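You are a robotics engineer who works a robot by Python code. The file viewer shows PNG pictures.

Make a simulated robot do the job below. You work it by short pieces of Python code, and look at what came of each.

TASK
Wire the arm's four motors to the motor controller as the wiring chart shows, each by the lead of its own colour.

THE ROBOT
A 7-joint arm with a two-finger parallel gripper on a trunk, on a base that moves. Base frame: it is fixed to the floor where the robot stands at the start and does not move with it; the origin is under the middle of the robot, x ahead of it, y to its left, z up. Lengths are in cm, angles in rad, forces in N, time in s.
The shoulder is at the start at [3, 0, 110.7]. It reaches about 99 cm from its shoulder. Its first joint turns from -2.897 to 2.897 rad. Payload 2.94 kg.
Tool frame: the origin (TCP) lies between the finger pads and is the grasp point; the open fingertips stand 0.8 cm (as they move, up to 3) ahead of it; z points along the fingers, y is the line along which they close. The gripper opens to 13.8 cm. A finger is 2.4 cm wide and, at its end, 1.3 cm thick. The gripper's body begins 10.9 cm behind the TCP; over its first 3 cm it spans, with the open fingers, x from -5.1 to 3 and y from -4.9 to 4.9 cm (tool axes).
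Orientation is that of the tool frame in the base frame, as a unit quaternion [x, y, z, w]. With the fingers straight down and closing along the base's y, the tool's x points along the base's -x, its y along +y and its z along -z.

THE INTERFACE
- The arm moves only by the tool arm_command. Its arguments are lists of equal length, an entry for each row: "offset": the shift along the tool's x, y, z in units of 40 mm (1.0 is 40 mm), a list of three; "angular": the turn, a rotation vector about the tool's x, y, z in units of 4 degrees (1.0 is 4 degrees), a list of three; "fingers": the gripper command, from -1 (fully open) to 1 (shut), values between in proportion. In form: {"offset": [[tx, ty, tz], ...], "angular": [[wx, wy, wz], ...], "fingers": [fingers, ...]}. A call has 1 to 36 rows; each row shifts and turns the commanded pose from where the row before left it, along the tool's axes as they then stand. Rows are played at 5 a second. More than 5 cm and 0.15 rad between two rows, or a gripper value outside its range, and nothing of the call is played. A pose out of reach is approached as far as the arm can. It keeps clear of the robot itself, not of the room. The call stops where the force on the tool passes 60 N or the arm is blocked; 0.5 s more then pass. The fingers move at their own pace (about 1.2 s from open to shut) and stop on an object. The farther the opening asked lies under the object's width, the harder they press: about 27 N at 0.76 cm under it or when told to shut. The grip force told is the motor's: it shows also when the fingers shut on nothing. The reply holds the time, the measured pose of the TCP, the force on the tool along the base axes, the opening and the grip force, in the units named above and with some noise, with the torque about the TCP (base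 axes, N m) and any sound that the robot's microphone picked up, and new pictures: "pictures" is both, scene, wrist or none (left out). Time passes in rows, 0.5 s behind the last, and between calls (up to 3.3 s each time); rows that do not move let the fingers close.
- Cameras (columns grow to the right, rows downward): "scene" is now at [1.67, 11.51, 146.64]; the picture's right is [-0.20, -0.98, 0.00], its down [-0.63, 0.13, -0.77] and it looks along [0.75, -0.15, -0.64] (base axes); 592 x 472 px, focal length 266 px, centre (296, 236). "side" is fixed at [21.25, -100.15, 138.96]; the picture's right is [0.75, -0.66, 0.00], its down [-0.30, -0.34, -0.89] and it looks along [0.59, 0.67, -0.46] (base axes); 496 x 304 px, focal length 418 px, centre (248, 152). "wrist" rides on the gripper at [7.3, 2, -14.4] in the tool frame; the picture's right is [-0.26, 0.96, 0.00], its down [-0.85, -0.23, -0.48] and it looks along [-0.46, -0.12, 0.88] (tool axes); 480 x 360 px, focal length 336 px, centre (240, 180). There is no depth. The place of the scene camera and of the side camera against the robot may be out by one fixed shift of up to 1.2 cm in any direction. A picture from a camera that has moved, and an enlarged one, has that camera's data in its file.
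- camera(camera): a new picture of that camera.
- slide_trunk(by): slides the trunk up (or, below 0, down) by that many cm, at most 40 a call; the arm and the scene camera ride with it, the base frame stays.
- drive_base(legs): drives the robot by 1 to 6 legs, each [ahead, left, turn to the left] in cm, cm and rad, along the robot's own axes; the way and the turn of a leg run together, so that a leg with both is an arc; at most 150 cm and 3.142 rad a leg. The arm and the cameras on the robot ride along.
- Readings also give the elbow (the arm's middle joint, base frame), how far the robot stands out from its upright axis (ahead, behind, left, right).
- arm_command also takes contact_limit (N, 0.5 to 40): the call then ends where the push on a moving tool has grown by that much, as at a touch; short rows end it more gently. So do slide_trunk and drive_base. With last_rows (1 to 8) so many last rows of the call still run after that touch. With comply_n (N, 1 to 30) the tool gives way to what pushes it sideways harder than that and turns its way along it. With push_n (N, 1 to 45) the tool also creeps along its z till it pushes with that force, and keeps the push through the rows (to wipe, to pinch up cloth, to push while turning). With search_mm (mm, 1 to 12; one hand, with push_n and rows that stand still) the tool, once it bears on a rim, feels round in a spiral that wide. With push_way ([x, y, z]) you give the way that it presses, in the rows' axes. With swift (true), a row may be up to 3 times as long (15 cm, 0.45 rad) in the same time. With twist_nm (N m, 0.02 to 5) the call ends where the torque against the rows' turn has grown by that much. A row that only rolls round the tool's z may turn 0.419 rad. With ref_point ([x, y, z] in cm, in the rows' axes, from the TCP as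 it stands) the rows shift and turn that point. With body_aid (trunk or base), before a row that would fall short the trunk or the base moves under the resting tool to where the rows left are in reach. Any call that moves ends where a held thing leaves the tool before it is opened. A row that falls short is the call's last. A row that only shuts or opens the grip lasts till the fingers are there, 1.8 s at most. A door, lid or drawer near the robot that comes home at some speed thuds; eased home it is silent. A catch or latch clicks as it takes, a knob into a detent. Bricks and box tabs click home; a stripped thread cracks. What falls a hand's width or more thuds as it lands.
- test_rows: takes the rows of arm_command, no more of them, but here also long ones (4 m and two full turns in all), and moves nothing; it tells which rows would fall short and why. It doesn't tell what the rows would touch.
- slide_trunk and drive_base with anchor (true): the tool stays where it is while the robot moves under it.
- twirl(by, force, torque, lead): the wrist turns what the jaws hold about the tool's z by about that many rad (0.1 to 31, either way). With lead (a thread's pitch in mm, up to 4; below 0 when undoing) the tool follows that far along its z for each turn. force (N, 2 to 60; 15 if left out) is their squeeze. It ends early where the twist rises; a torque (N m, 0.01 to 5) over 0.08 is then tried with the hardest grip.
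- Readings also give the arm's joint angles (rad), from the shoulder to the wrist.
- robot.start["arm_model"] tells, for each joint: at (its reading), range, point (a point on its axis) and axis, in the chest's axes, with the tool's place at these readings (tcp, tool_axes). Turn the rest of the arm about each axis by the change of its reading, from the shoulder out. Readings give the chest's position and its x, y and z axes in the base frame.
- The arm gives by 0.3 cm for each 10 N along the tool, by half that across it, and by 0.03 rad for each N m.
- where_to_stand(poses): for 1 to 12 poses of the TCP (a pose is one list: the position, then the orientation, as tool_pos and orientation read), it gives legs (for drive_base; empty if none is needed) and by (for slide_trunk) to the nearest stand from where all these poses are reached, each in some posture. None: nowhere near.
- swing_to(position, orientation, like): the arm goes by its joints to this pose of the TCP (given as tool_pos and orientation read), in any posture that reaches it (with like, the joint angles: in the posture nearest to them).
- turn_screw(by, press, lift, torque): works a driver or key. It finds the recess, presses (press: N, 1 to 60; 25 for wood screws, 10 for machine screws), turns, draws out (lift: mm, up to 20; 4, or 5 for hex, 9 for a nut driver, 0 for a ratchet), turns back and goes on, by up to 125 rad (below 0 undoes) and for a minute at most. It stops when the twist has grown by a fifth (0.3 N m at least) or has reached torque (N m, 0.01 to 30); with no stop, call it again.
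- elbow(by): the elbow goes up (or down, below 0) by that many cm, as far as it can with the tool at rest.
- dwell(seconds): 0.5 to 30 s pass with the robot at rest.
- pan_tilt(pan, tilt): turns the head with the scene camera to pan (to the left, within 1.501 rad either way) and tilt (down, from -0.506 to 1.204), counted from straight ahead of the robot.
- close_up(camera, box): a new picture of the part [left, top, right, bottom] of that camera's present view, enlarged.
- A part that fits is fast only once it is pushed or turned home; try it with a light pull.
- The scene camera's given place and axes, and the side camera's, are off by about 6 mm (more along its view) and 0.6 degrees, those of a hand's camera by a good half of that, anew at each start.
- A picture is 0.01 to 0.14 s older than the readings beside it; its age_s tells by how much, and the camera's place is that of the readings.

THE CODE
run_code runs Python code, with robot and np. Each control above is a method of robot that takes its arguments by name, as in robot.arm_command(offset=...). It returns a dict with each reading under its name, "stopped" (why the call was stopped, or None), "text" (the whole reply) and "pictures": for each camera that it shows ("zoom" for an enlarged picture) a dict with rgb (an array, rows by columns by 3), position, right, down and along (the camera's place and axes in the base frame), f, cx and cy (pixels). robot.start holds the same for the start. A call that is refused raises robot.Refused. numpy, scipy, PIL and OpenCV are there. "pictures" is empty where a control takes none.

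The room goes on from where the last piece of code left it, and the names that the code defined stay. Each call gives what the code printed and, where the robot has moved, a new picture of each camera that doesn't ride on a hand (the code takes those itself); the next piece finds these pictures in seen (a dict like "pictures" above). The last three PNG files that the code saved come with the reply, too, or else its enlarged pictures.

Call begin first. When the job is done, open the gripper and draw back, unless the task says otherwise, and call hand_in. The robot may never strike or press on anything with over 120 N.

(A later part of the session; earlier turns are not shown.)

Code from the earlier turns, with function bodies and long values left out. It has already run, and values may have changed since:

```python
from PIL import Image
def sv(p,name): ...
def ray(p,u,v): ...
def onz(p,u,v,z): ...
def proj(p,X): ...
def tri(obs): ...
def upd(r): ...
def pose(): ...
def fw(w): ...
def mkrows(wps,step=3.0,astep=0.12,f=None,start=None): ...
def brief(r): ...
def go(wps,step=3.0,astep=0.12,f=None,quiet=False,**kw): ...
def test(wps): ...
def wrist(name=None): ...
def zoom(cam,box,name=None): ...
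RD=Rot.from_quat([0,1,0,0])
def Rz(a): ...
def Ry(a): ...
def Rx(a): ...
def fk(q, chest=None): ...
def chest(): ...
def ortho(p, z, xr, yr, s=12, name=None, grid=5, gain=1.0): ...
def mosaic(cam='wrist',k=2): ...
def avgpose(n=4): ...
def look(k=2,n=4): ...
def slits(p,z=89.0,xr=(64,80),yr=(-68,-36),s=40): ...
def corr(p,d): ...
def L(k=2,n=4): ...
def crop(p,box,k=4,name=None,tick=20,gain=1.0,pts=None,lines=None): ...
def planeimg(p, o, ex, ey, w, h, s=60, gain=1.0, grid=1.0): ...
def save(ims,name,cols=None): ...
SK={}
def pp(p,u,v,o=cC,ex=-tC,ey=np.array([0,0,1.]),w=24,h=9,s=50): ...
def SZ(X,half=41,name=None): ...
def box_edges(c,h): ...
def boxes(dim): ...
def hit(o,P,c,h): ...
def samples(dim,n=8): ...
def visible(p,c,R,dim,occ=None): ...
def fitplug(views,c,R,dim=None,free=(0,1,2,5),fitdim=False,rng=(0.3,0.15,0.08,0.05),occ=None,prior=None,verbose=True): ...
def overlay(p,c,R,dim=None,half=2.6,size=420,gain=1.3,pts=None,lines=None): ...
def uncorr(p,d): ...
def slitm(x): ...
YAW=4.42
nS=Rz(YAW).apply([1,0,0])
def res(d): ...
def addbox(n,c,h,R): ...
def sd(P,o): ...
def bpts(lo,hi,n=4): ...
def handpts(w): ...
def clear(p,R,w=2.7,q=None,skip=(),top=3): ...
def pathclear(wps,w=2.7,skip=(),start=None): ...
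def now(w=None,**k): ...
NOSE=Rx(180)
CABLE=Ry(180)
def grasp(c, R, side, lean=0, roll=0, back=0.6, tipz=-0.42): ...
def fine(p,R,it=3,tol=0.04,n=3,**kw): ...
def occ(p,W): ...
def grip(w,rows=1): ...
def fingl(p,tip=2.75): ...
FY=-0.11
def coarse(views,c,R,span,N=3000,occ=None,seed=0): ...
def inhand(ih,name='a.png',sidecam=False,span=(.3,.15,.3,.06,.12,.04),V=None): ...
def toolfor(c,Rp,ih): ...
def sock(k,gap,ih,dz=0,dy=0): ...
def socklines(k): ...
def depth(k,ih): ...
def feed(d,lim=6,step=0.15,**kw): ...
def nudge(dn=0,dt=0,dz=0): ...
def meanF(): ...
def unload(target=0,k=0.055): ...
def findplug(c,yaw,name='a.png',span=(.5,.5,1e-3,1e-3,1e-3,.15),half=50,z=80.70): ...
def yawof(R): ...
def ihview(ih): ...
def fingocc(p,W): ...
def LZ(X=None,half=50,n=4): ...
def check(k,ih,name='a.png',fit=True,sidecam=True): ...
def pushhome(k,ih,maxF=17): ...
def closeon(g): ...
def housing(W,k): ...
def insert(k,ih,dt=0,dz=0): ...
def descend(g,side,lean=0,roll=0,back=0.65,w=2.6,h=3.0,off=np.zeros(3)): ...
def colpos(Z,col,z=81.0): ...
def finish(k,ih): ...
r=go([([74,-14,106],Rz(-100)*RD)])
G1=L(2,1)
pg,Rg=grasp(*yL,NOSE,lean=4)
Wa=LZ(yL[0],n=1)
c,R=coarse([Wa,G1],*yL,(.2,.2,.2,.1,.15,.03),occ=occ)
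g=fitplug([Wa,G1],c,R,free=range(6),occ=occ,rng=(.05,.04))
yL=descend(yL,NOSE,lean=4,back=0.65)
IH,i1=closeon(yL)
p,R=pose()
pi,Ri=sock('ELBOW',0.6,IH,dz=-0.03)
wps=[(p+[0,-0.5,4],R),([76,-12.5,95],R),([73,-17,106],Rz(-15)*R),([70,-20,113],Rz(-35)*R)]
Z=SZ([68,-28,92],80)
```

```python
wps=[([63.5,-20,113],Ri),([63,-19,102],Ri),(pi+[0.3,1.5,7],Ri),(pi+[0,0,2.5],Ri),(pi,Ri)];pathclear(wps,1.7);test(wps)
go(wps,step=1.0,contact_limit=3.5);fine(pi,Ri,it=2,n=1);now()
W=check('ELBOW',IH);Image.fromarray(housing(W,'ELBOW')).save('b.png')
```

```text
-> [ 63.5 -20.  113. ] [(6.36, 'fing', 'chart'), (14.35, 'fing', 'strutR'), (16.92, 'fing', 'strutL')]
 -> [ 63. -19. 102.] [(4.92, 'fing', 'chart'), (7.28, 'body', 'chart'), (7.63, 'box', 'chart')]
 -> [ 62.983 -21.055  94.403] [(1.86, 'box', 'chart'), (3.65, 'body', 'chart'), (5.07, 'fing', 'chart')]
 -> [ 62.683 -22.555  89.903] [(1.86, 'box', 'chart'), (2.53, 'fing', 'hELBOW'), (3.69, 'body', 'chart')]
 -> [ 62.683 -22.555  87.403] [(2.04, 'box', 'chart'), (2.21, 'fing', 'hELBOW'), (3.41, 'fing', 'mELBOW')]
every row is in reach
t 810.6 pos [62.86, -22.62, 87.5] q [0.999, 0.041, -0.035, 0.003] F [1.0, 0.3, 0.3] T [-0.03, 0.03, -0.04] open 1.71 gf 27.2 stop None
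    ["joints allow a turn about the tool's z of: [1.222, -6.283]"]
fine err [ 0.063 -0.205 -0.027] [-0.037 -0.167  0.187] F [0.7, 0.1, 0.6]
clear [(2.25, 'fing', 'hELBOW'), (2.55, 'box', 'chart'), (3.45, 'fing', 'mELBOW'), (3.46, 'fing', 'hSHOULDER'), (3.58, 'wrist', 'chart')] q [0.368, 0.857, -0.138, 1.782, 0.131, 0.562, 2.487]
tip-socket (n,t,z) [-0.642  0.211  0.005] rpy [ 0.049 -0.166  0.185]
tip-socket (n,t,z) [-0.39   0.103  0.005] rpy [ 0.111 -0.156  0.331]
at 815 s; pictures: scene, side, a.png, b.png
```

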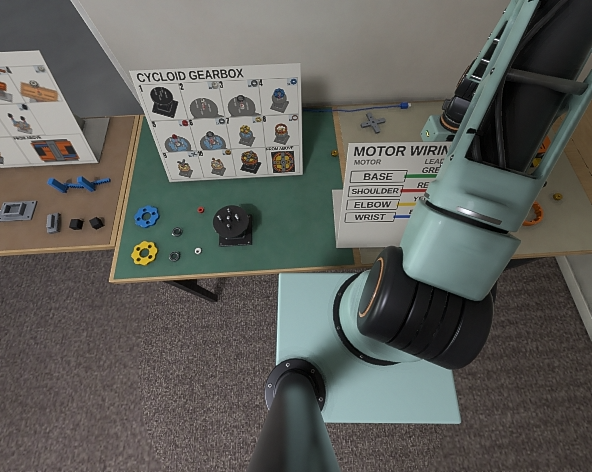

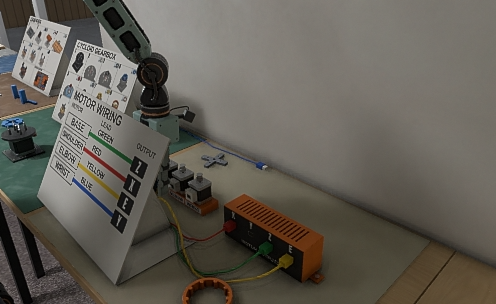

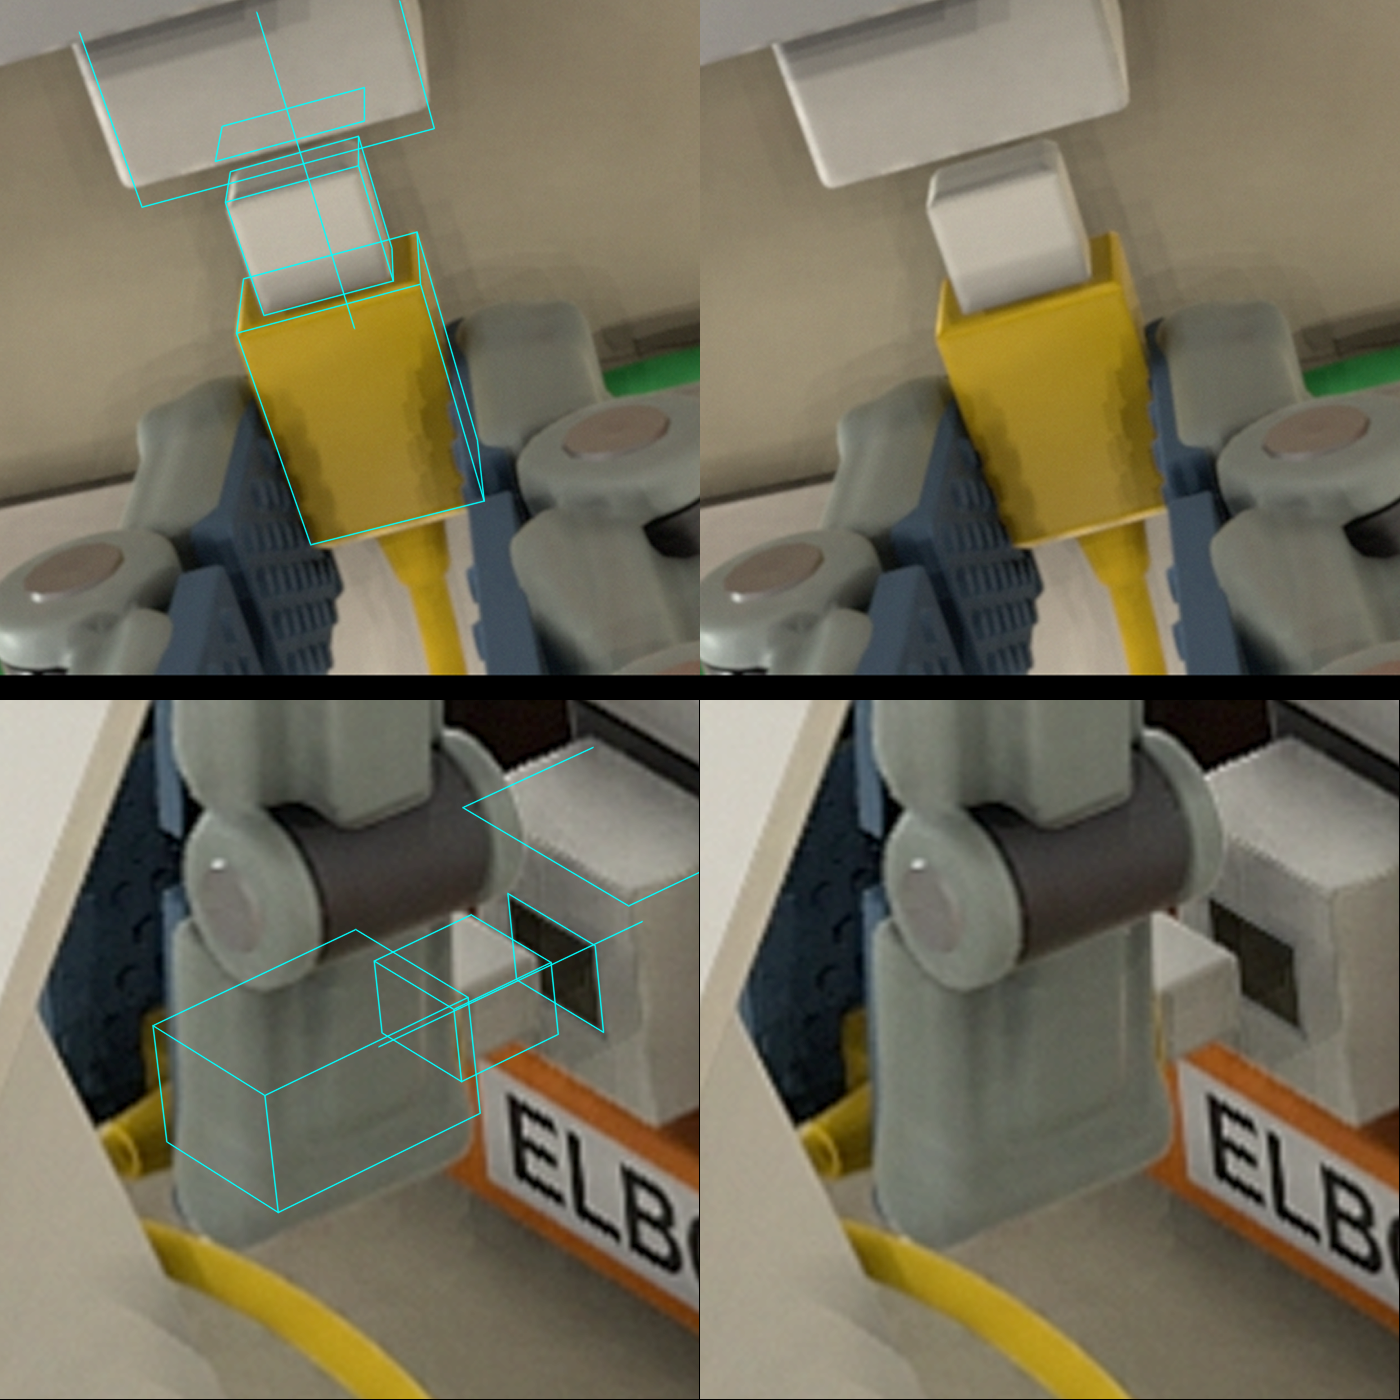

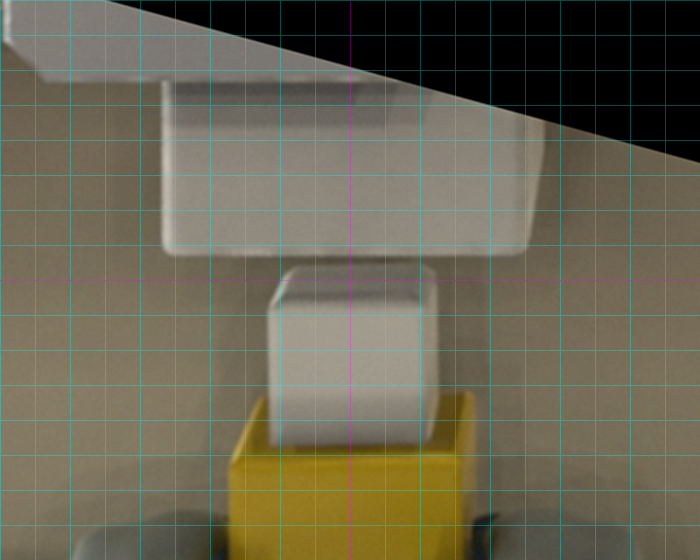

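```python
def insert(k,ih,dt=0,dz=0):
    nudge(0.25,dt,dz);depth(k,ih)
    feed(1.2,5);e=depth(k,ih)
    for i in range(3):
        if e[0]>0.45: break
        F=meanF();print('rim',F);nudge(0,np.clip(F[1]*.05,-.1,.1),np.clip(F[2]*.035,-.1,.1));feed(0.7,6,step=0.1);e=depth(k,ih)
    if e[0]<0.45: print('NOT ENTERED');return False
    return finish(k,ih)
ok=insert('ELBOW',IH,-0.06,-0.03);print(ok)
W=check('ELBOW',IH,fit=False)
```

```text
tip (n,t,z) [-0.492  0.049 -0.052] F(n,t,z) [ 0.039  0.499 -0.9  ] ['mean force: [0.02, 0.17, -0.06]']
t 819.4 pos [63.52, -22.45, 87.44] q [0.998, 0.042, -0.035, 0.002] F [-0.8, 0.6, 0.5] T [-0.01, 0.02, -0.01] open 1.71 gf 27.1 stop stopped in row 8: the force on the tool changed by as much as was asked; the commanded pose now lies on the row's line, as far along as the tool got
    ["joints allow a turn about the tool's z of: [1.222, -6.283]", "stopped in row 8: the force on the tool changed by as much as was asked; the commanded pose now lies on the row's line, as far along as the tool got"]
tip (n,t,z) [0.244 0.062 0.009] F(n,t,z) [ 1.204  0.007 -3.6  ] ['mean force: [0.29, 0.08, -2.74]']
rim [ 0.163  0.419 -2.58 ]
t 824.1 pos [63.56, -22.43, 87.43] q [0.999, 0.041, -0.033, 0.004] F [-1.2, -0.1, 0.3] T [-0.03, 0.01, -0.01] open 1.71 gf 27.3 stop stopped in row 6: the force on the tool changed by as much as was asked; the commanded pose now lies on the row's line, as far along as the tool got
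    ["joints allow a turn about the tool's z of: [1.222, -6.283]", "stopped in row 6: the force on the tool changed by as much as was asked; the commanded pose now lies on the row's line, as far along as the tool got"]
tip (n,t,z) [ 0.276  0.059 -0.012] F(n,t,z) [-0.828 -0.337 -0.5  ] ['mean force: [-1.24, -0.09, -0.87]']
rim [-0.808  0.052 -0.84 ]
t 828.5 pos [63.57, -22.41, 87.43] q [0.999, 0.039, -0.034, 0.005] F [-1.7, -0.8, -1.3] T [-0.02, 0.04, 0.01] open 1.71 gf 26.4 stop stopped in row 5: the force on the tool changed by as much as was asked; the commanded pose now lies on the row's line, as far along as the tool got
    ["joints allow a turn about the tool's z of: [1.222, -6.283]", "stopped in row 5: the force on the tool changed by as much as was asked; the commanded pose now lies on the row's line, as far along as the tool got"]
tip (n,t,z) [ 0.293  0.072 -0.007] F(n,t,z) [-1.12  -0.214 -1.   ] ['mean force: [-1.02, -0.17, -0.4]']
rim [-0.99  -0.355 -0.72 ]
t 832.9 pos [63.73, -22.25, 87.37] q [0.999, 0.038, -0.034, 0.005] F [-1.9, -1.0, -1.0] T [-0.03, 0.06, 0.0] open 1.71 gf 26.7 stop stopped in row 5: the force on the tool changed by as much as was asked; the commanded pose now lies on the row's line, as far along as the tool got
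    ["joints allow a turn about the tool's z of: [1.222, -6.283]", "stopped in row 5: the force on the tool changed by as much as was asked; the commanded pose now lies on the row's line, as far along as the tool got"]
tip (n,t,z) [ 0.464  0.208 -0.067] F(n,t,z) [-1.58   0.323 -0.2  ] ['mean force: [-1.13, -0.48, -0.89]']
t 835.2 pos [63.75, -22.26, 87.39] q [0.999, 0.039, -0.037, 0.004] F [-6.2, -0.4, 0.5] T [0.01, 0.13, 0.03] open 1.71 gf 26.1 stop None
    ["joints allow a turn about the tool's z of: [1.222, -6.283]"]
  F [-5.807 -0.002  0.96 ]
t 837.1 pos [63.81, -22.24, 87.28] q [0.998, 0.038, -0.039, 0.003] F [-9.5, -1.0, 1.6] T [-0.04, 0.2, -0.02] open 1.71 gf 26.5 stop None
    ["joints allow a turn about the tool's z of: [1.222, -6.283]"]
  F [-9.714  0.069  1.42 ]
t 839.2 pos [64.09, -22.33, 87.34] q [0.999, 0.038, -0.039, 0.004] F [-7.9, -0.8, 0.8] T [-0.01, 0.18, 0.0] open 1.71 gf 26.7 stop None
    ["joints allow a turn about the tool's z of: [1.222, -6.283]", 'heard: snap']
  F [-8.957  0.     0.83 ]
SNAP
tip (n,t,z) [ 0.811  0.105 -0.124] F(n,t,z) [-8.444 -0.25   0.9  ] ['mean force: [-8.97, -0.49, 0.47]']
t 842.3 pos [64.21, -22.38, 87.28] q [0.998, 0.038, -0.04, 0.003] F [-10.7, -0.9, 1.2] T [-0.01, 0.25, 0.02] open 1.71 gf 26.6 stop None
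    ["joints allow a turn about the tool's z of: [1.222, -6.283]"]
tip (n,t,z) [ 0.902  0.053 -0.19 ] F(n,t,z) [-11.481   0.687   2.1  ] ['mean force: [-11.28, -0.56, 1.18]']
F [ 3.304 -0.466 -0.89 ]
tip (n,t,z) [ 0.909  0.055 -0.18 ] F(n,t,z) [ 3.336  0.344 -1.7  ] ['mean force: [3.21, 0.19, -0.92]']
F [ 0.263 -0.101  0.35 ]
tip (n,t,z) [ 0.904  0.054 -0.185] F(n,t,z) [-0.913 -0.13   0.5  ] ['mean force: [0.01, -0.2, 0.37]']
True
tip-socket (n,t,z) [ 0.904  0.054 -0.185] rpy [-0.191 -0.158 -0.15 ]
at 856 s; pictures: scene, side, a.png
```

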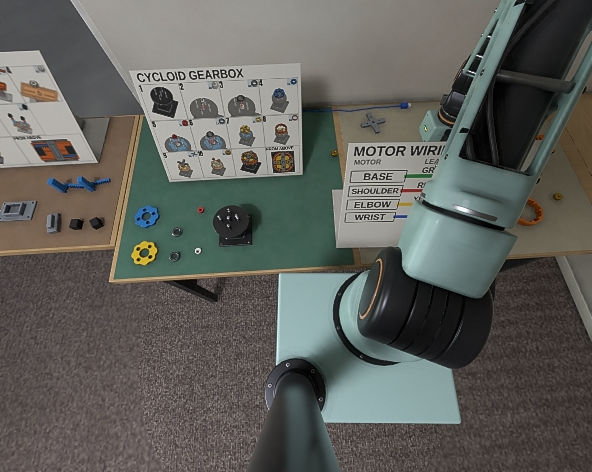

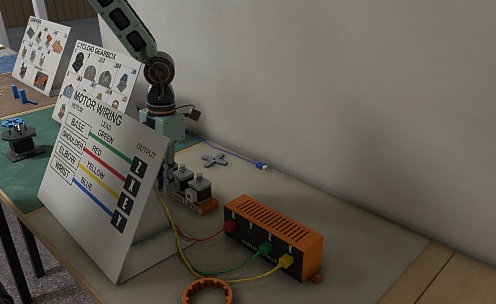

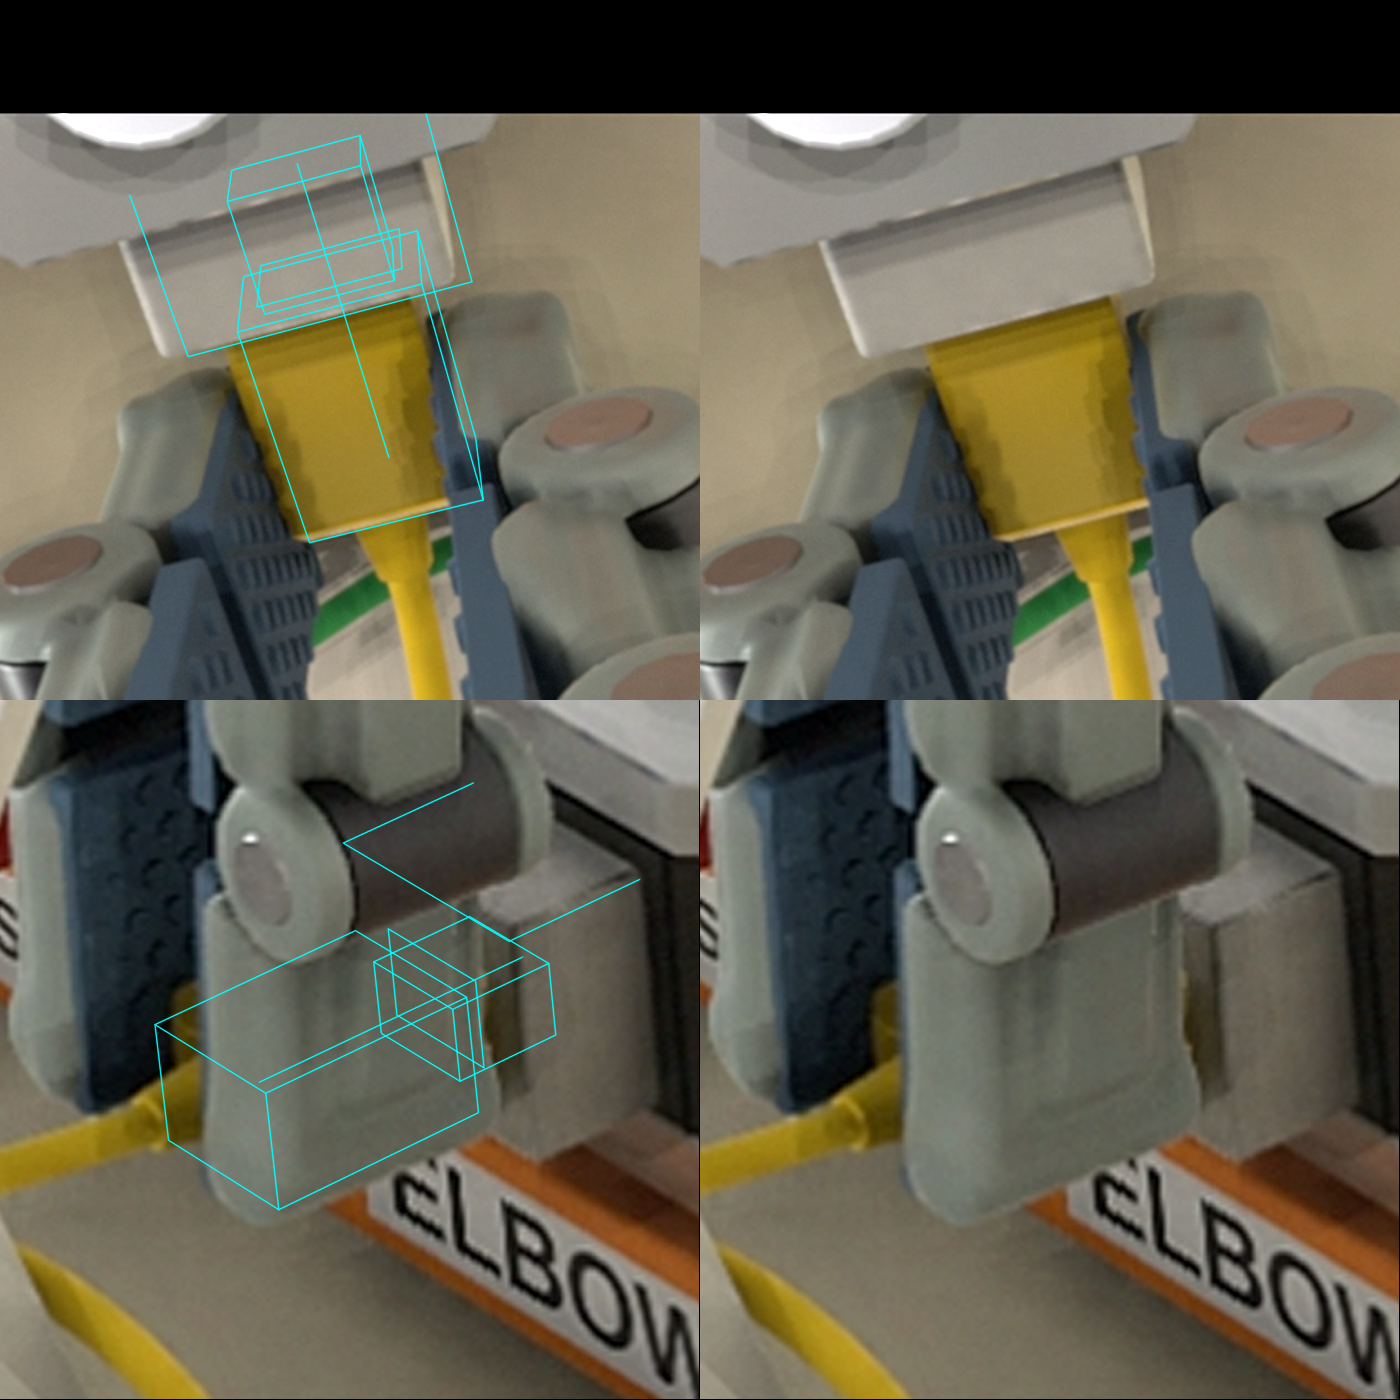

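```python
grip(2.7)
p,R=pose()
wps=[(p+[0,0,4],R),(p+[2.5,0,12],R),([70,-14,112],R),([70,-6,114],Rz(-86)*RD)];pathclear(wps,2.7)
go(wps[:2],step=1,contact_limit=5);go(wps[2:],step=2.5)
r=upd(robot.drive_base(legs=[[2.3,-22,0]])); print(r['robot x, y, heading'],r['tool_pos'],r['stopped'])
bR=(np.array([94.6,-24.1,80.7]),Rz(-86));pg,Rg=grasp(*bR,CABLE,lean=0,roll=13,tipz=-0.05);up=-Rg.apply([0,0,1])
wps=[([85,-23,102],Rg),(pg+9*up,Rg)];pathclear(wps+[(pg,Rg)],2.6);test(wps+[(pg,Rg)])
go(wps,f=fw(3.2),step=1.5,contact_limit=6);now()
bR=findplug(bR[0],-86)
G1=L(2,1);sv(G1,'b.png')
```

```text
t 856.6 pos [64.17, -22.37, 87.24] q [0.999, 0.038, -0.032, 0.005] F [-0.5, -0.2, -0.2] T [-0.02, 0.0, -0.01] open 2.69 gf 0.0 stop None
    ['mean force: [-0.27, 0.28, -0.23]', "joints allow a turn about the tool's z of: [1.222, -6.283]"]
 -> [ 64.17 -22.37  91.24] [(0.8, 'fing', 'hELBOW'), (2.21, 'fing', 'mELBOW'), (2.68, 'fing', 'hSHOULDER')]
 -> [ 66.67 -22.37  99.24] [(3.12, 'fing', 'mELBOW'), (3.23, 'fing', 'pELBOW'), (3.54, 'box', 'chart')]
 -> [ 70. -14. 112.] [(8.08, 'fing', 'pELBOW'), (8.26, 'box', 'chart'), (8.66, 'fing', 'pSHOULDER')]
 -> [ 70.  -6. 114.] [(11.41, 'fing', 'chart'), (15.93, 'cam', 'wall'), (16.34, 'fing', 'strutL')]
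t 862.1 pos [66.69, -22.34, 99.35] q [0.999, 0.038, -0.032, 0.005] F [-0.1, 0.5, 0.2] T [-0.02, 0.0, 0.0] open 2.73 gf 0.2 stop None
    ["joints allow a turn about the tool's z of: [1.047, -6.283]"]
t 866.7 pos [69.97, -5.91, 113.91] q [0.682, 0.731, -0.002, 0.0] F [-0.4, -0.7, 0.3] T [0.0, 0.01, -0.01] open 2.73 gf 0.1 stop None
    ["joints allow a turn about the tool's z of: [1.745, -5.236]"]
[19.07, -21.49, 0.007] [72.11, -27.8, 113.92] None
 -> [ 85. -23. 102.] [(9.47, 'fing', 'wall'), (10.34, 'body', 'wall'), (12.21, 'cam', 'wall')]
 -> [ 91.921 -23.686  92.099] [(2.62, 'fing', 'wall'), (3.49, 'body', 'wall'), (5.36, 'cam', 'wall')]
 -> [ 93.941 -23.545  83.33 ] [(0.17, 'fing', 'table'), (0.6, 'fing', 'wall'), (1.47, 'body', 'wall')]
every row is in reach
t 881.8 pos [92.01, -23.94, 92.05] q [0.679, 0.725, 0.081, 0.077] F [-0.1, -0.4, -0.4] T [0.04, 0.03, 0.0] open 3.21 gf 0.1 stop None
    ["joints allow a turn about the tool's z of: [1.92, -5.061]"]
clear [(2.25, 'fing', 'wall'), (3.38, 'body', 'wall'), (5.21, 'cam', 'wall'), (6.21, 'wrist', 'wall'), (6.32, 'box', 'wall')] q [0.084, 1.068, 0.075, 1.14, -0.065, 0.712, 1.497]
fit [ 94.46  -24.245  80.7  ] rpy [  0.      0.    -85.092] n 105 med 0.00745605022102551 
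in tool [-0.445 -0.179 11.601]
at 884 s; pictures: scene, side, a.png, b.png
```

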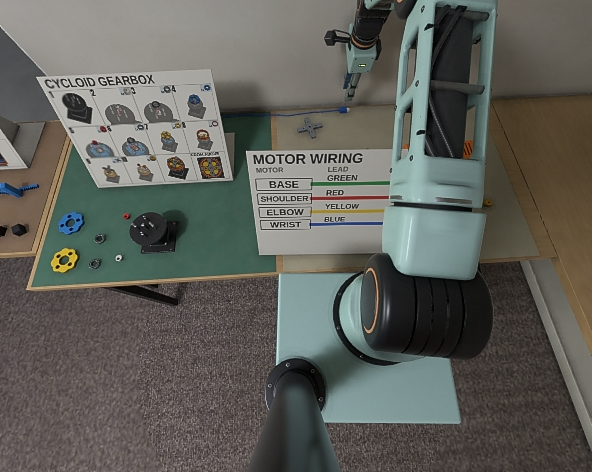

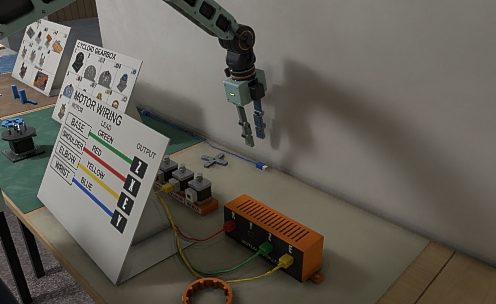

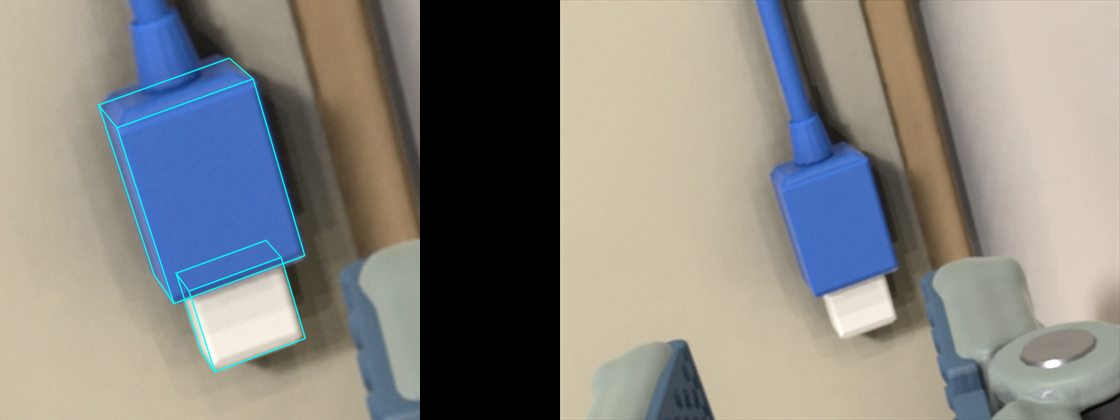

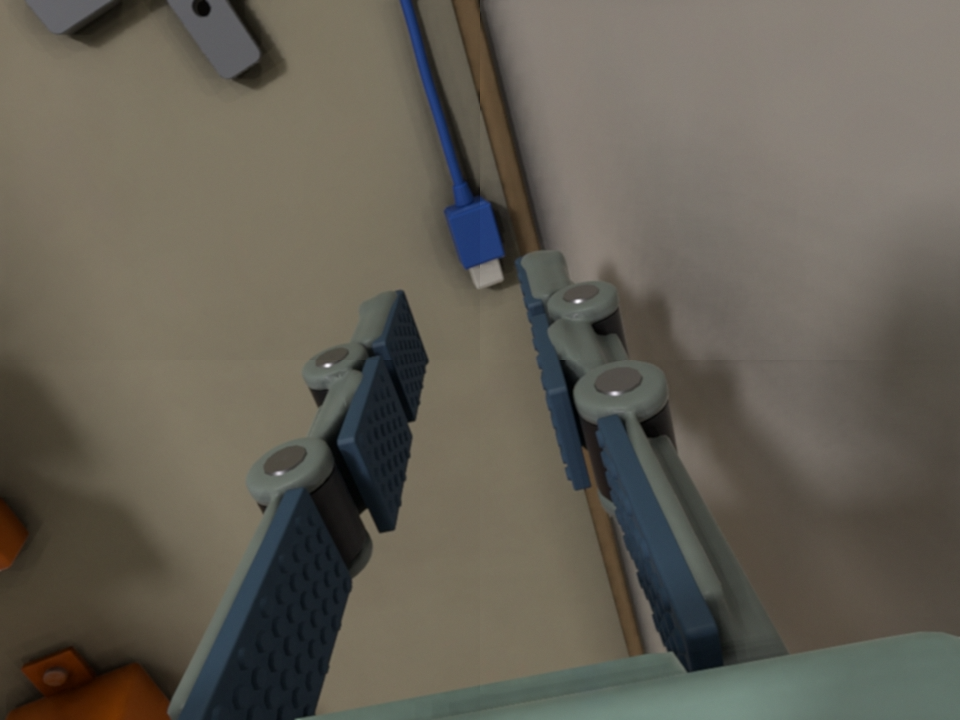

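```python
pg,Rg=grasp(*bR,CABLE,lean=0,roll=13,back=0.3,tipz=-0.05);pg=pg-Rg.apply([0,FY/2,0])-0.05*nS
go([(pg+3*up,Rg)],f=fw(2.5),step=0.8,contact_limit=4)
bR=findplug(bR[0],yawof(bR[1]),span=(.3,.3,1e-3,1e-3,1e-3,.06))
pg,Rg=grasp(*bR,CABLE,lean=0,roll=13,back=0.3,tipz=-0.05);pg=pg-Rg.apply([0,FY/2,0])-0.05*nS
go([(pg+1.6*up,Rg),(pg-0.15*up,Rg)],step=0.3,contact_limit=3.5);now()
bR=findplug(bR[0],yawof(bR[1]),span=(.3,.3,1e-3,1e-3,1e-3,.06))
crop(SZ(bR[0]+[0,0,2]),[0,0,496,304],2,'b.png',tick=0,gain=1.5);
```

```text
t 887.2 pos [93.12, -23.97, 86.27] q [0.67, 0.734, 0.082, 0.075] F [-0.7, 0.0, -0.7] T [-0.02, -0.07, 0.01] open 2.54 gf 0.1 stop None
    ["joints allow a turn about the tool's z of: [1.92, -4.887]"]
fit [ 94.514 -24.088  80.7  ] rpy [  0.      0.    -85.266] n 88 med 0.005150333112303618 
in tool [-0.225  0.111  5.726]
t 892.2 pos [93.72, -23.79, 83.48] q [0.673, 0.731, 0.084, 0.079] F [0.6, 1.8, 0.5] T [-0.01, 0.01, -0.01] open 2.49 gf 0.1 stop stopped in row 11: the force on the tool changed by as much as was asked; the commanded pose now lies on the row's line, as far along as the tool got
    ["joints allow a turn about the tool's z of: [1.92, -4.887]", "stopped in row 11: the force on the tool changed by as much as was asked; the commanded pose now lies on the row's line, as far along as the tool got"]
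clear [(0.33, 'fing', 'table'), (0.9, 'fing', 'wall'), (1.76, 'body', 'wall'), (3.74, 'cam', 'wall'), (4.63, 'box', 'wall')] q [0.091, 1.29, 0.103, 0.956, -0.106, 0.67, 1.494]
fit [ 94.639 -24.188  80.7  ] rpy [  0.      0.    -85.383] n 83 med 0.006699571062971626 
in tool [-0.627  0.11   2.945]
at 894 s; pictures: scene, side, a.png, b.png
```

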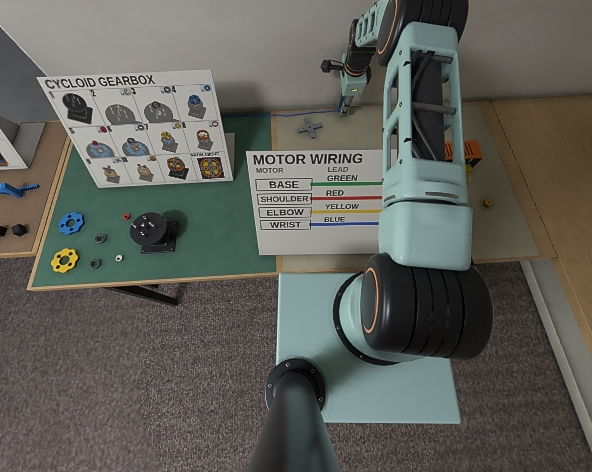

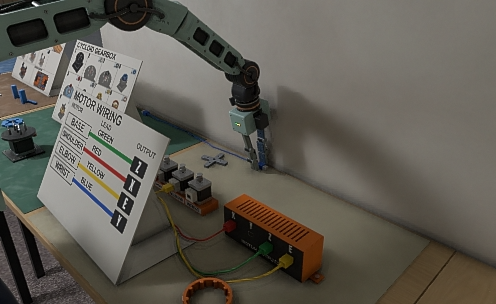

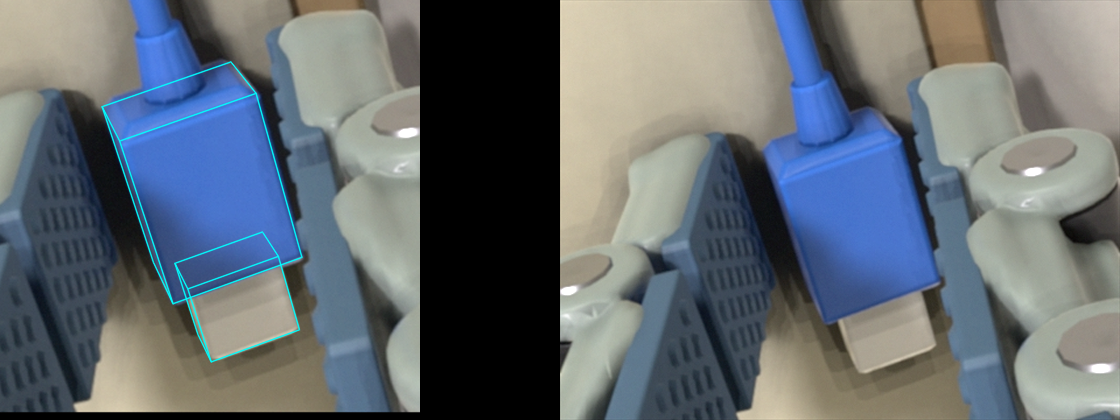

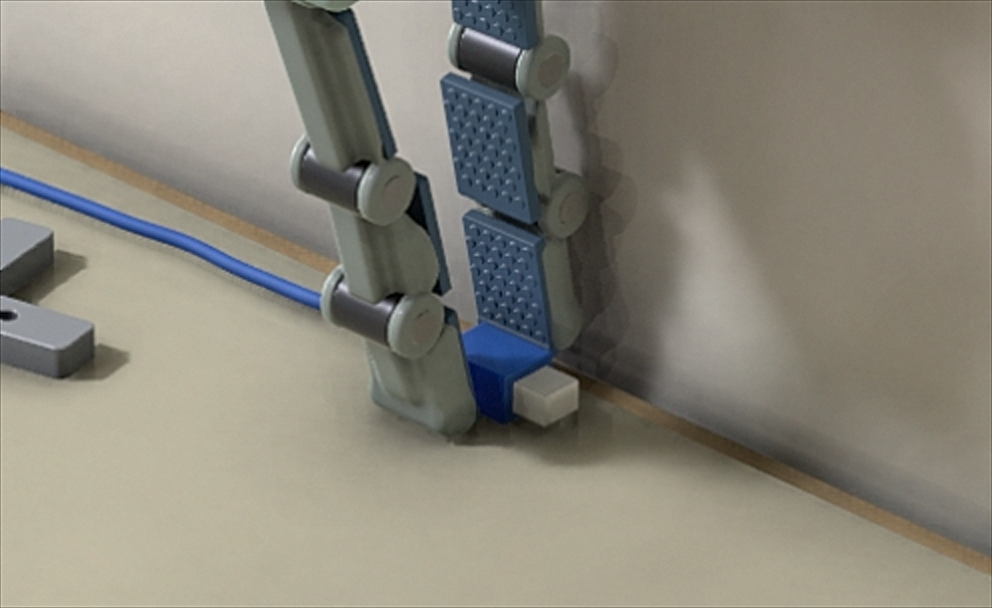

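```python
grip(2.05)
p,R=pose();go([(p+[0,0,-0.25],None)],step=0.08,contact_limit=3)
grip(1.3,2)
p,R=pose();go([(p+[-0.5,-0.3,2],None)],step=0.4,contact_limit=3)
W=LZ(n=1);save([crop(W,[0,0,480,360],608/360,tick=0,gain=1.5),crop(SZ(bR[0]+[0,0,3]),[0,0,496,304],2,tick=0,gain=1.5)],'a.png')
```

```text
t 894.8 pos [93.81, -23.62, 83.53] q [0.673, 0.731, 0.084, 0.079] F [1.1, 0.0, -0.1] T [0.0, 0.0, 0.01] open 1.99 gf 0.0 stop None
    ['mean force: [0.02, -0.24, 0.18]', "joints allow a turn about the tool's z of: [1.92, -4.887]"]
t 896.5 pos [93.87, -23.64, 83.41] q [0.673, 0.731, 0.084, 0.079] F [0.2, -0.2, 0.0] T [-0.01, 0.01, -0.01] open 1.99 gf 0.0 stop stopped in row 4: the force on the tool changed by as much as was asked; the commanded pose now lies on the row's line, as far along as the tool got
    ["joints allow a turn about the tool's z of: [1.92, -4.887]", "stopped in row 4: the force on the tool changed by as much as was asked; the commanded pose now lies on the row's line, as far along as the tool got"]
t 897.2 pos [93.86, -23.64, 83.43] q [0.673, 0.731, 0.084, 0.079] F [0.4, 0.3, 0.6] T [-0.05, -0.02, 0.0] open 1.83 gf 15.8 stop None
    ['mean force: [-0.24, 0.14, 0.85]', "joints allow a turn about the tool's z of: [1.92, -4.887]"]
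t 899.0 pos [93.36, -23.97, 85.39] q [0.673, 0.731, 0.084, 0.079] F [0.6, 0.2, 0.2] T [0.02, -0.01, 0.02] open 1.83 gf 15.6 stop None
    ["joints allow a turn about the tool's z of: [1.92, -4.887]"]
at 899 s; pictures: scene, side, a.png
```

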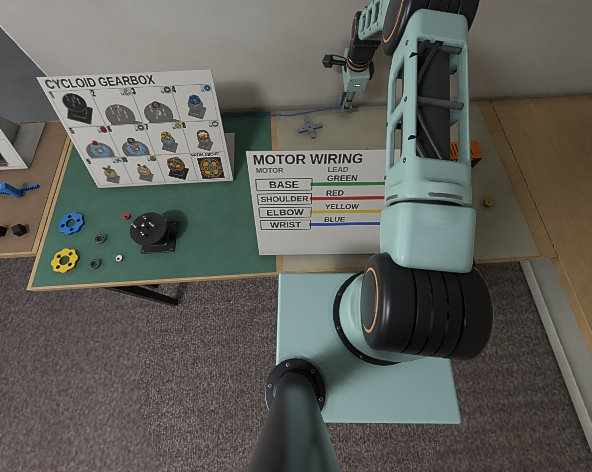

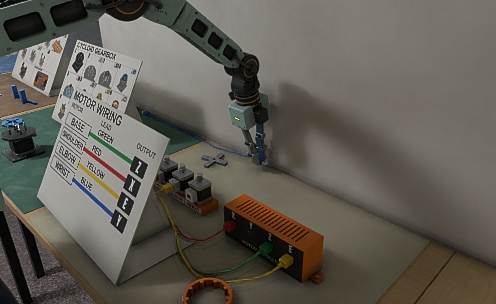

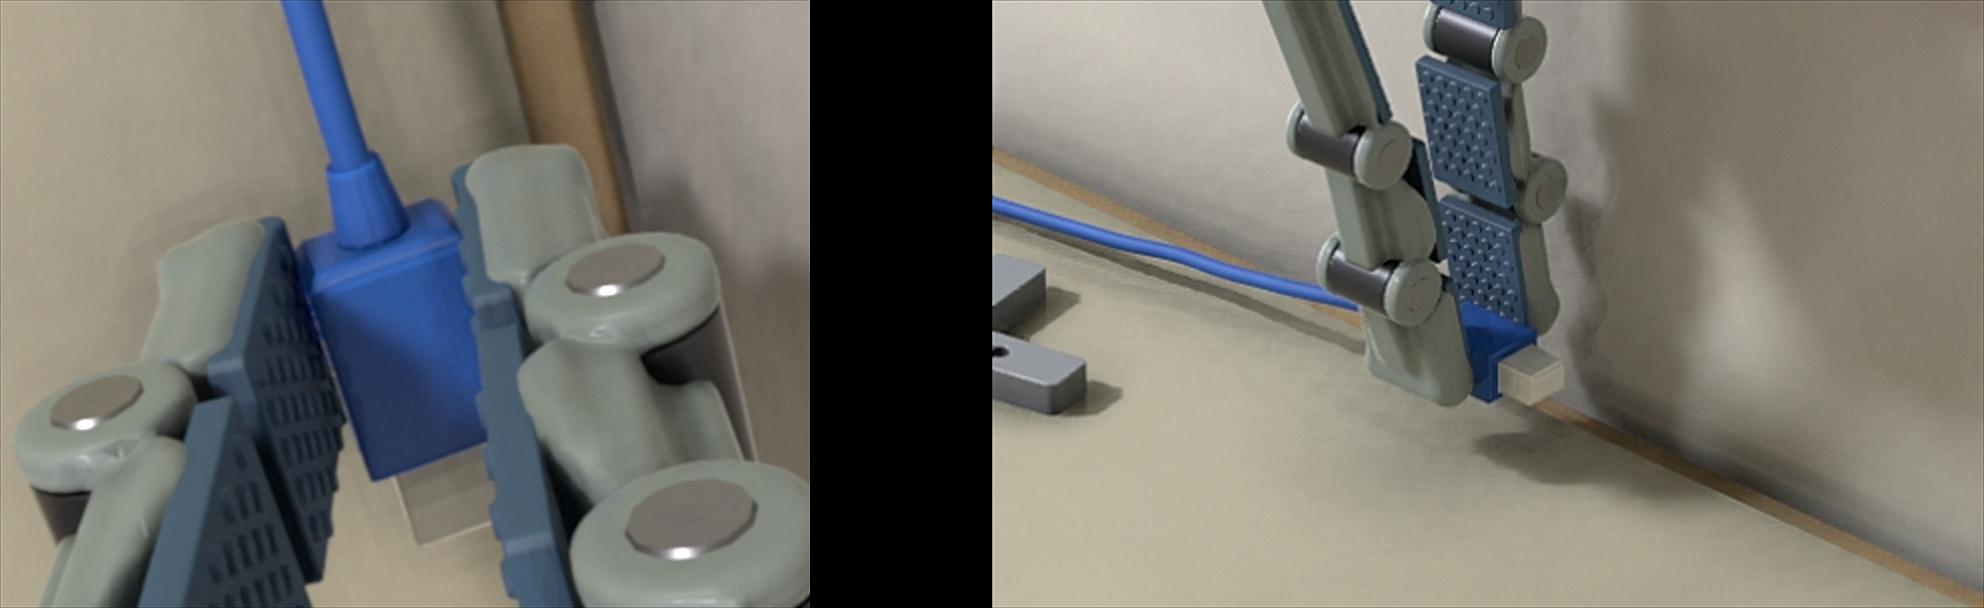

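```python
p,R=pose()
go([([92.5,-27,95],R)],step=0.8,contact_limit=3)
r=upd(robot.drive_base(legs=[[1.0,-14,0]],contact_limit=5));brief(r);print(r['robot x, y, heading'])
p2,R2=pose()
go([([88,-42,95],R2)],step=0.8,contact_limit=3)
Z=SZ([87,-5,84],80);crop(Z,[0,0,496,304],2,'b.png',tick=0,gain=1.6)
go([([88,-42,84.5],R2),([88,-42,83.35],R2)],step=0.4,contact_limit=3);now()
W=LZ(n=1);save([crop(W,[0,0,480,360],608/360,tick=0,gain=1.5),crop(SZ([87,-15,82],90),[0,0,496,304],2,tick=0,gain=1.5)],'a.png')
```

```text
t 903.9 pos [92.51, -27.21, 95.0] q [0.673, 0.731, 0.084, 0.079] F [-0.9, 0.3, -0.5] T [-0.02, -0.01, -0.02] open 1.83 gf 15.3 stop None
    ["joints allow a turn about the tool's z of: [1.92, -4.887]"]
t 907.4 pos [93.66, -41.17, 94.94] q [0.673, 0.731, 0.084, 0.079] F [-0.3, 0.0, -0.6] T [0.0, 0.0, -0.03] open 1.83 gf 15.4 stop None
[20.45, -35.92, 0.002]
t 910.0 pos [87.97, -42.04, 95.2] q [0.673, 0.73, 0.084, 0.08] F [0.0, 0.4, -0.8] T [0.03, -0.01, -0.01] open 1.83 gf 15.9 stop None
    ["joints allow a turn about the tool's z of: [2.269, -5.061]"]
t 916.7 pos [88.09, -42.05, 83.39] q [0.673, 0.73, 0.084, 0.079] F [-0.3, -0.2, 1.2] T [-0.02, 0.0, 0.03] open 1.83 gf 15.4 stop stopped in row 30: the force on the tool changed by as much as was asked; the commanded pose now lies on the row's line, as far along as the tool got
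    ["joints allow a turn about the tool's z of: [2.269, -5.061]", "stopped in row 30: the force on the tool changed by as much as was asked; the commanded pose now lies on the row's line, as far along as the tool got"]
clear [(0.31, 'fing', 'table'), (8.23, 'body', 'ctl'), (8.24, 'fing', 'wall'), (8.79, 'body', 'wall'), (8.8, 'fing', 'ctl')] q [0.171, 1.121, 0.082, 1.342, -0.056, 0.456, 1.395]
at 917 s; pictures: scene, side, b.png, a.png
```

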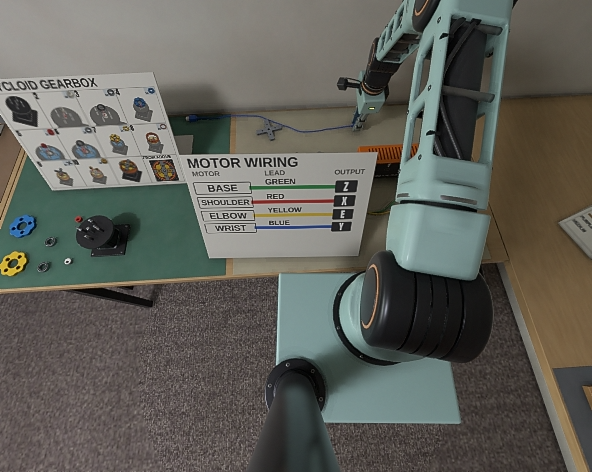

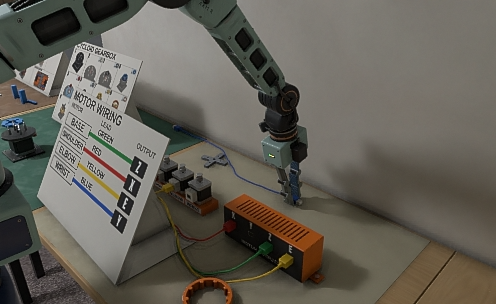

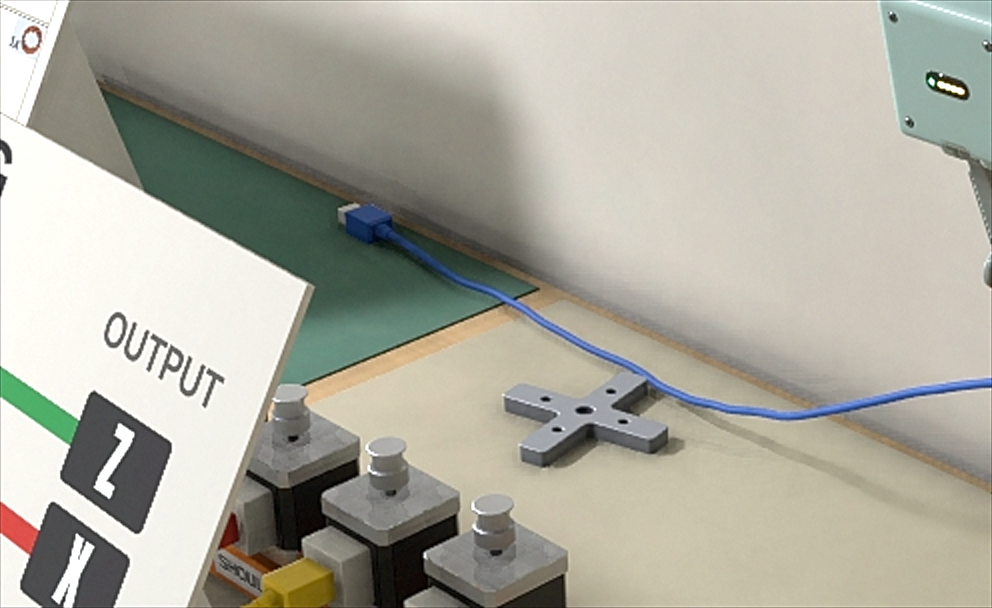

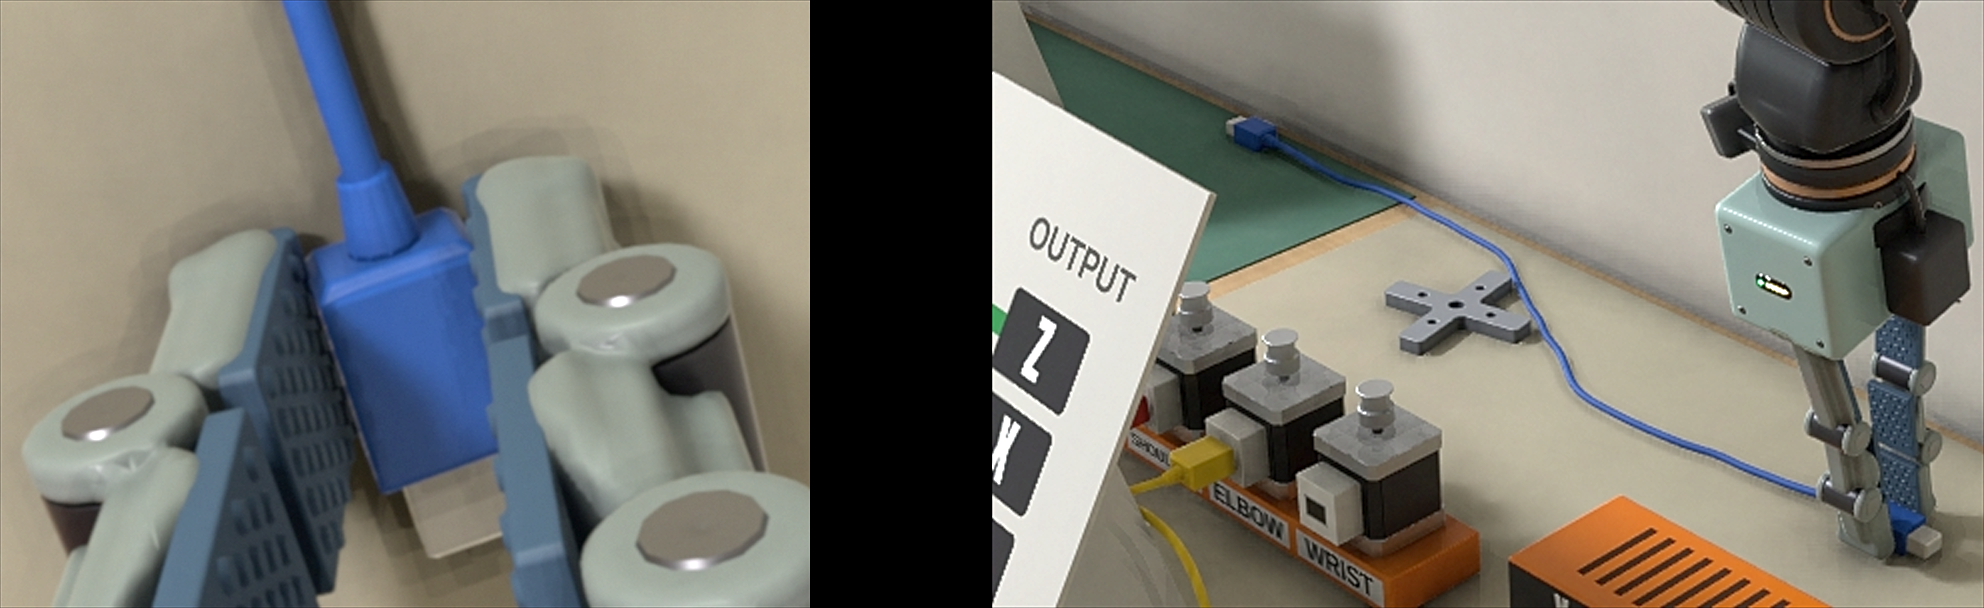

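```python
p,R=pose();c=p+R.apply([-0.63,0.05,2.9]);c[2]=80.7
grip(2.8)
go([(p+4*up,R)],step=1,contact_limit=4)
bR=(c,Rz(-85.3));pg,Rg=grasp(*bR,CABLE,lean=-2);test([(pg+[0,0,6],Rg),(pg,Rg)])
go([(pg+[0,0,6],Rg)],f=fw(3.2),step=1,contact_limit=5);now()
bR=findplug(c,-85.3)
bR=descend(bR,CABLE,lean=-2,back=0.65)
```

```text
t 917.8 pos [88.14, -42.1, 83.55] q [0.673, 0.73, 0.084, 0.079] F [1.2, -0.1, 1.3] T [0.04, -0.02, -0.01] open 2.8 gf 0.1 stop None
    ['mean force: [0.25, -0.1, 0.78]', "joints allow a turn about the tool's z of: [2.269, -5.061]"]
t 919.8 pos [87.14, -41.98, 87.19] q [0.673, 0.73, 0.084, 0.079] F [-0.4, -0.4, -0.3] T [-0.02, -0.03, 0.0] open 2.84 gf 0.0 stop None
    ["joints allow a turn about the tool's z of: [2.269, -5.061]"]
every row is in reach
t 921.3 pos [88.72, -42.1, 89.1] q [0.675, 0.738, -0.011, 0.009] F [1.0, 0.0, 0.6] T [-0.02, -0.02, 0.02] open 3.23 gf 0.1 stop None
    ["joints allow a turn about the tool's z of: [1.92, -4.887]"]
clear [(4.75, 'wrist', 'wall'), (5.36, 'fore', 'wall'), (5.44, 'body', 'wall'), (6.26, 'fing', 'table'), (6.48, 'cam', 'wall')] q [0.101, 1.173, 0.026, 1.0, -0.066, 0.969, 1.433]
fit [ 88.681 -42.735  80.7  ] rpy [  0.      0.    -83.018] n 104 med 0.004475711606282411 
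in tool [-0.388 -0.093  8.405]
fit [ 88.576 -42.796  80.7  ] rpy [  0.      0.    -82.971] n 103 med 0.005983839427308144 
in tool [-0.812 -0.253  5.418]
t 929.6 pos [88.44, -42.1, 83.26] q [0.663, 0.748, -0.011, 0.012] F [0.1, 0.5, 0.6] T [0.01, 0.0, -0.02] open 2.65 gf 0.1 stop stopped in row 9: the force on the tool changed by as much as was asked; the commanded pose now lies on the row's line, as far along as the tool got
    ["joints allow a turn about the tool's z of: [1.92, -4.712]", "stopped in row 9: the force on the tool changed by as much as was asked; the commanded pose now lies on the row's line, as far along as the tool got"]
fit [ 88.634 -42.802  80.7  ] rpy [  0.      0.    -82.668] n 73 med 0.0026032803724014074 
in tool [-0.636  0.11   2.592]
at 932 s; pictures: scene, side, a.png
```

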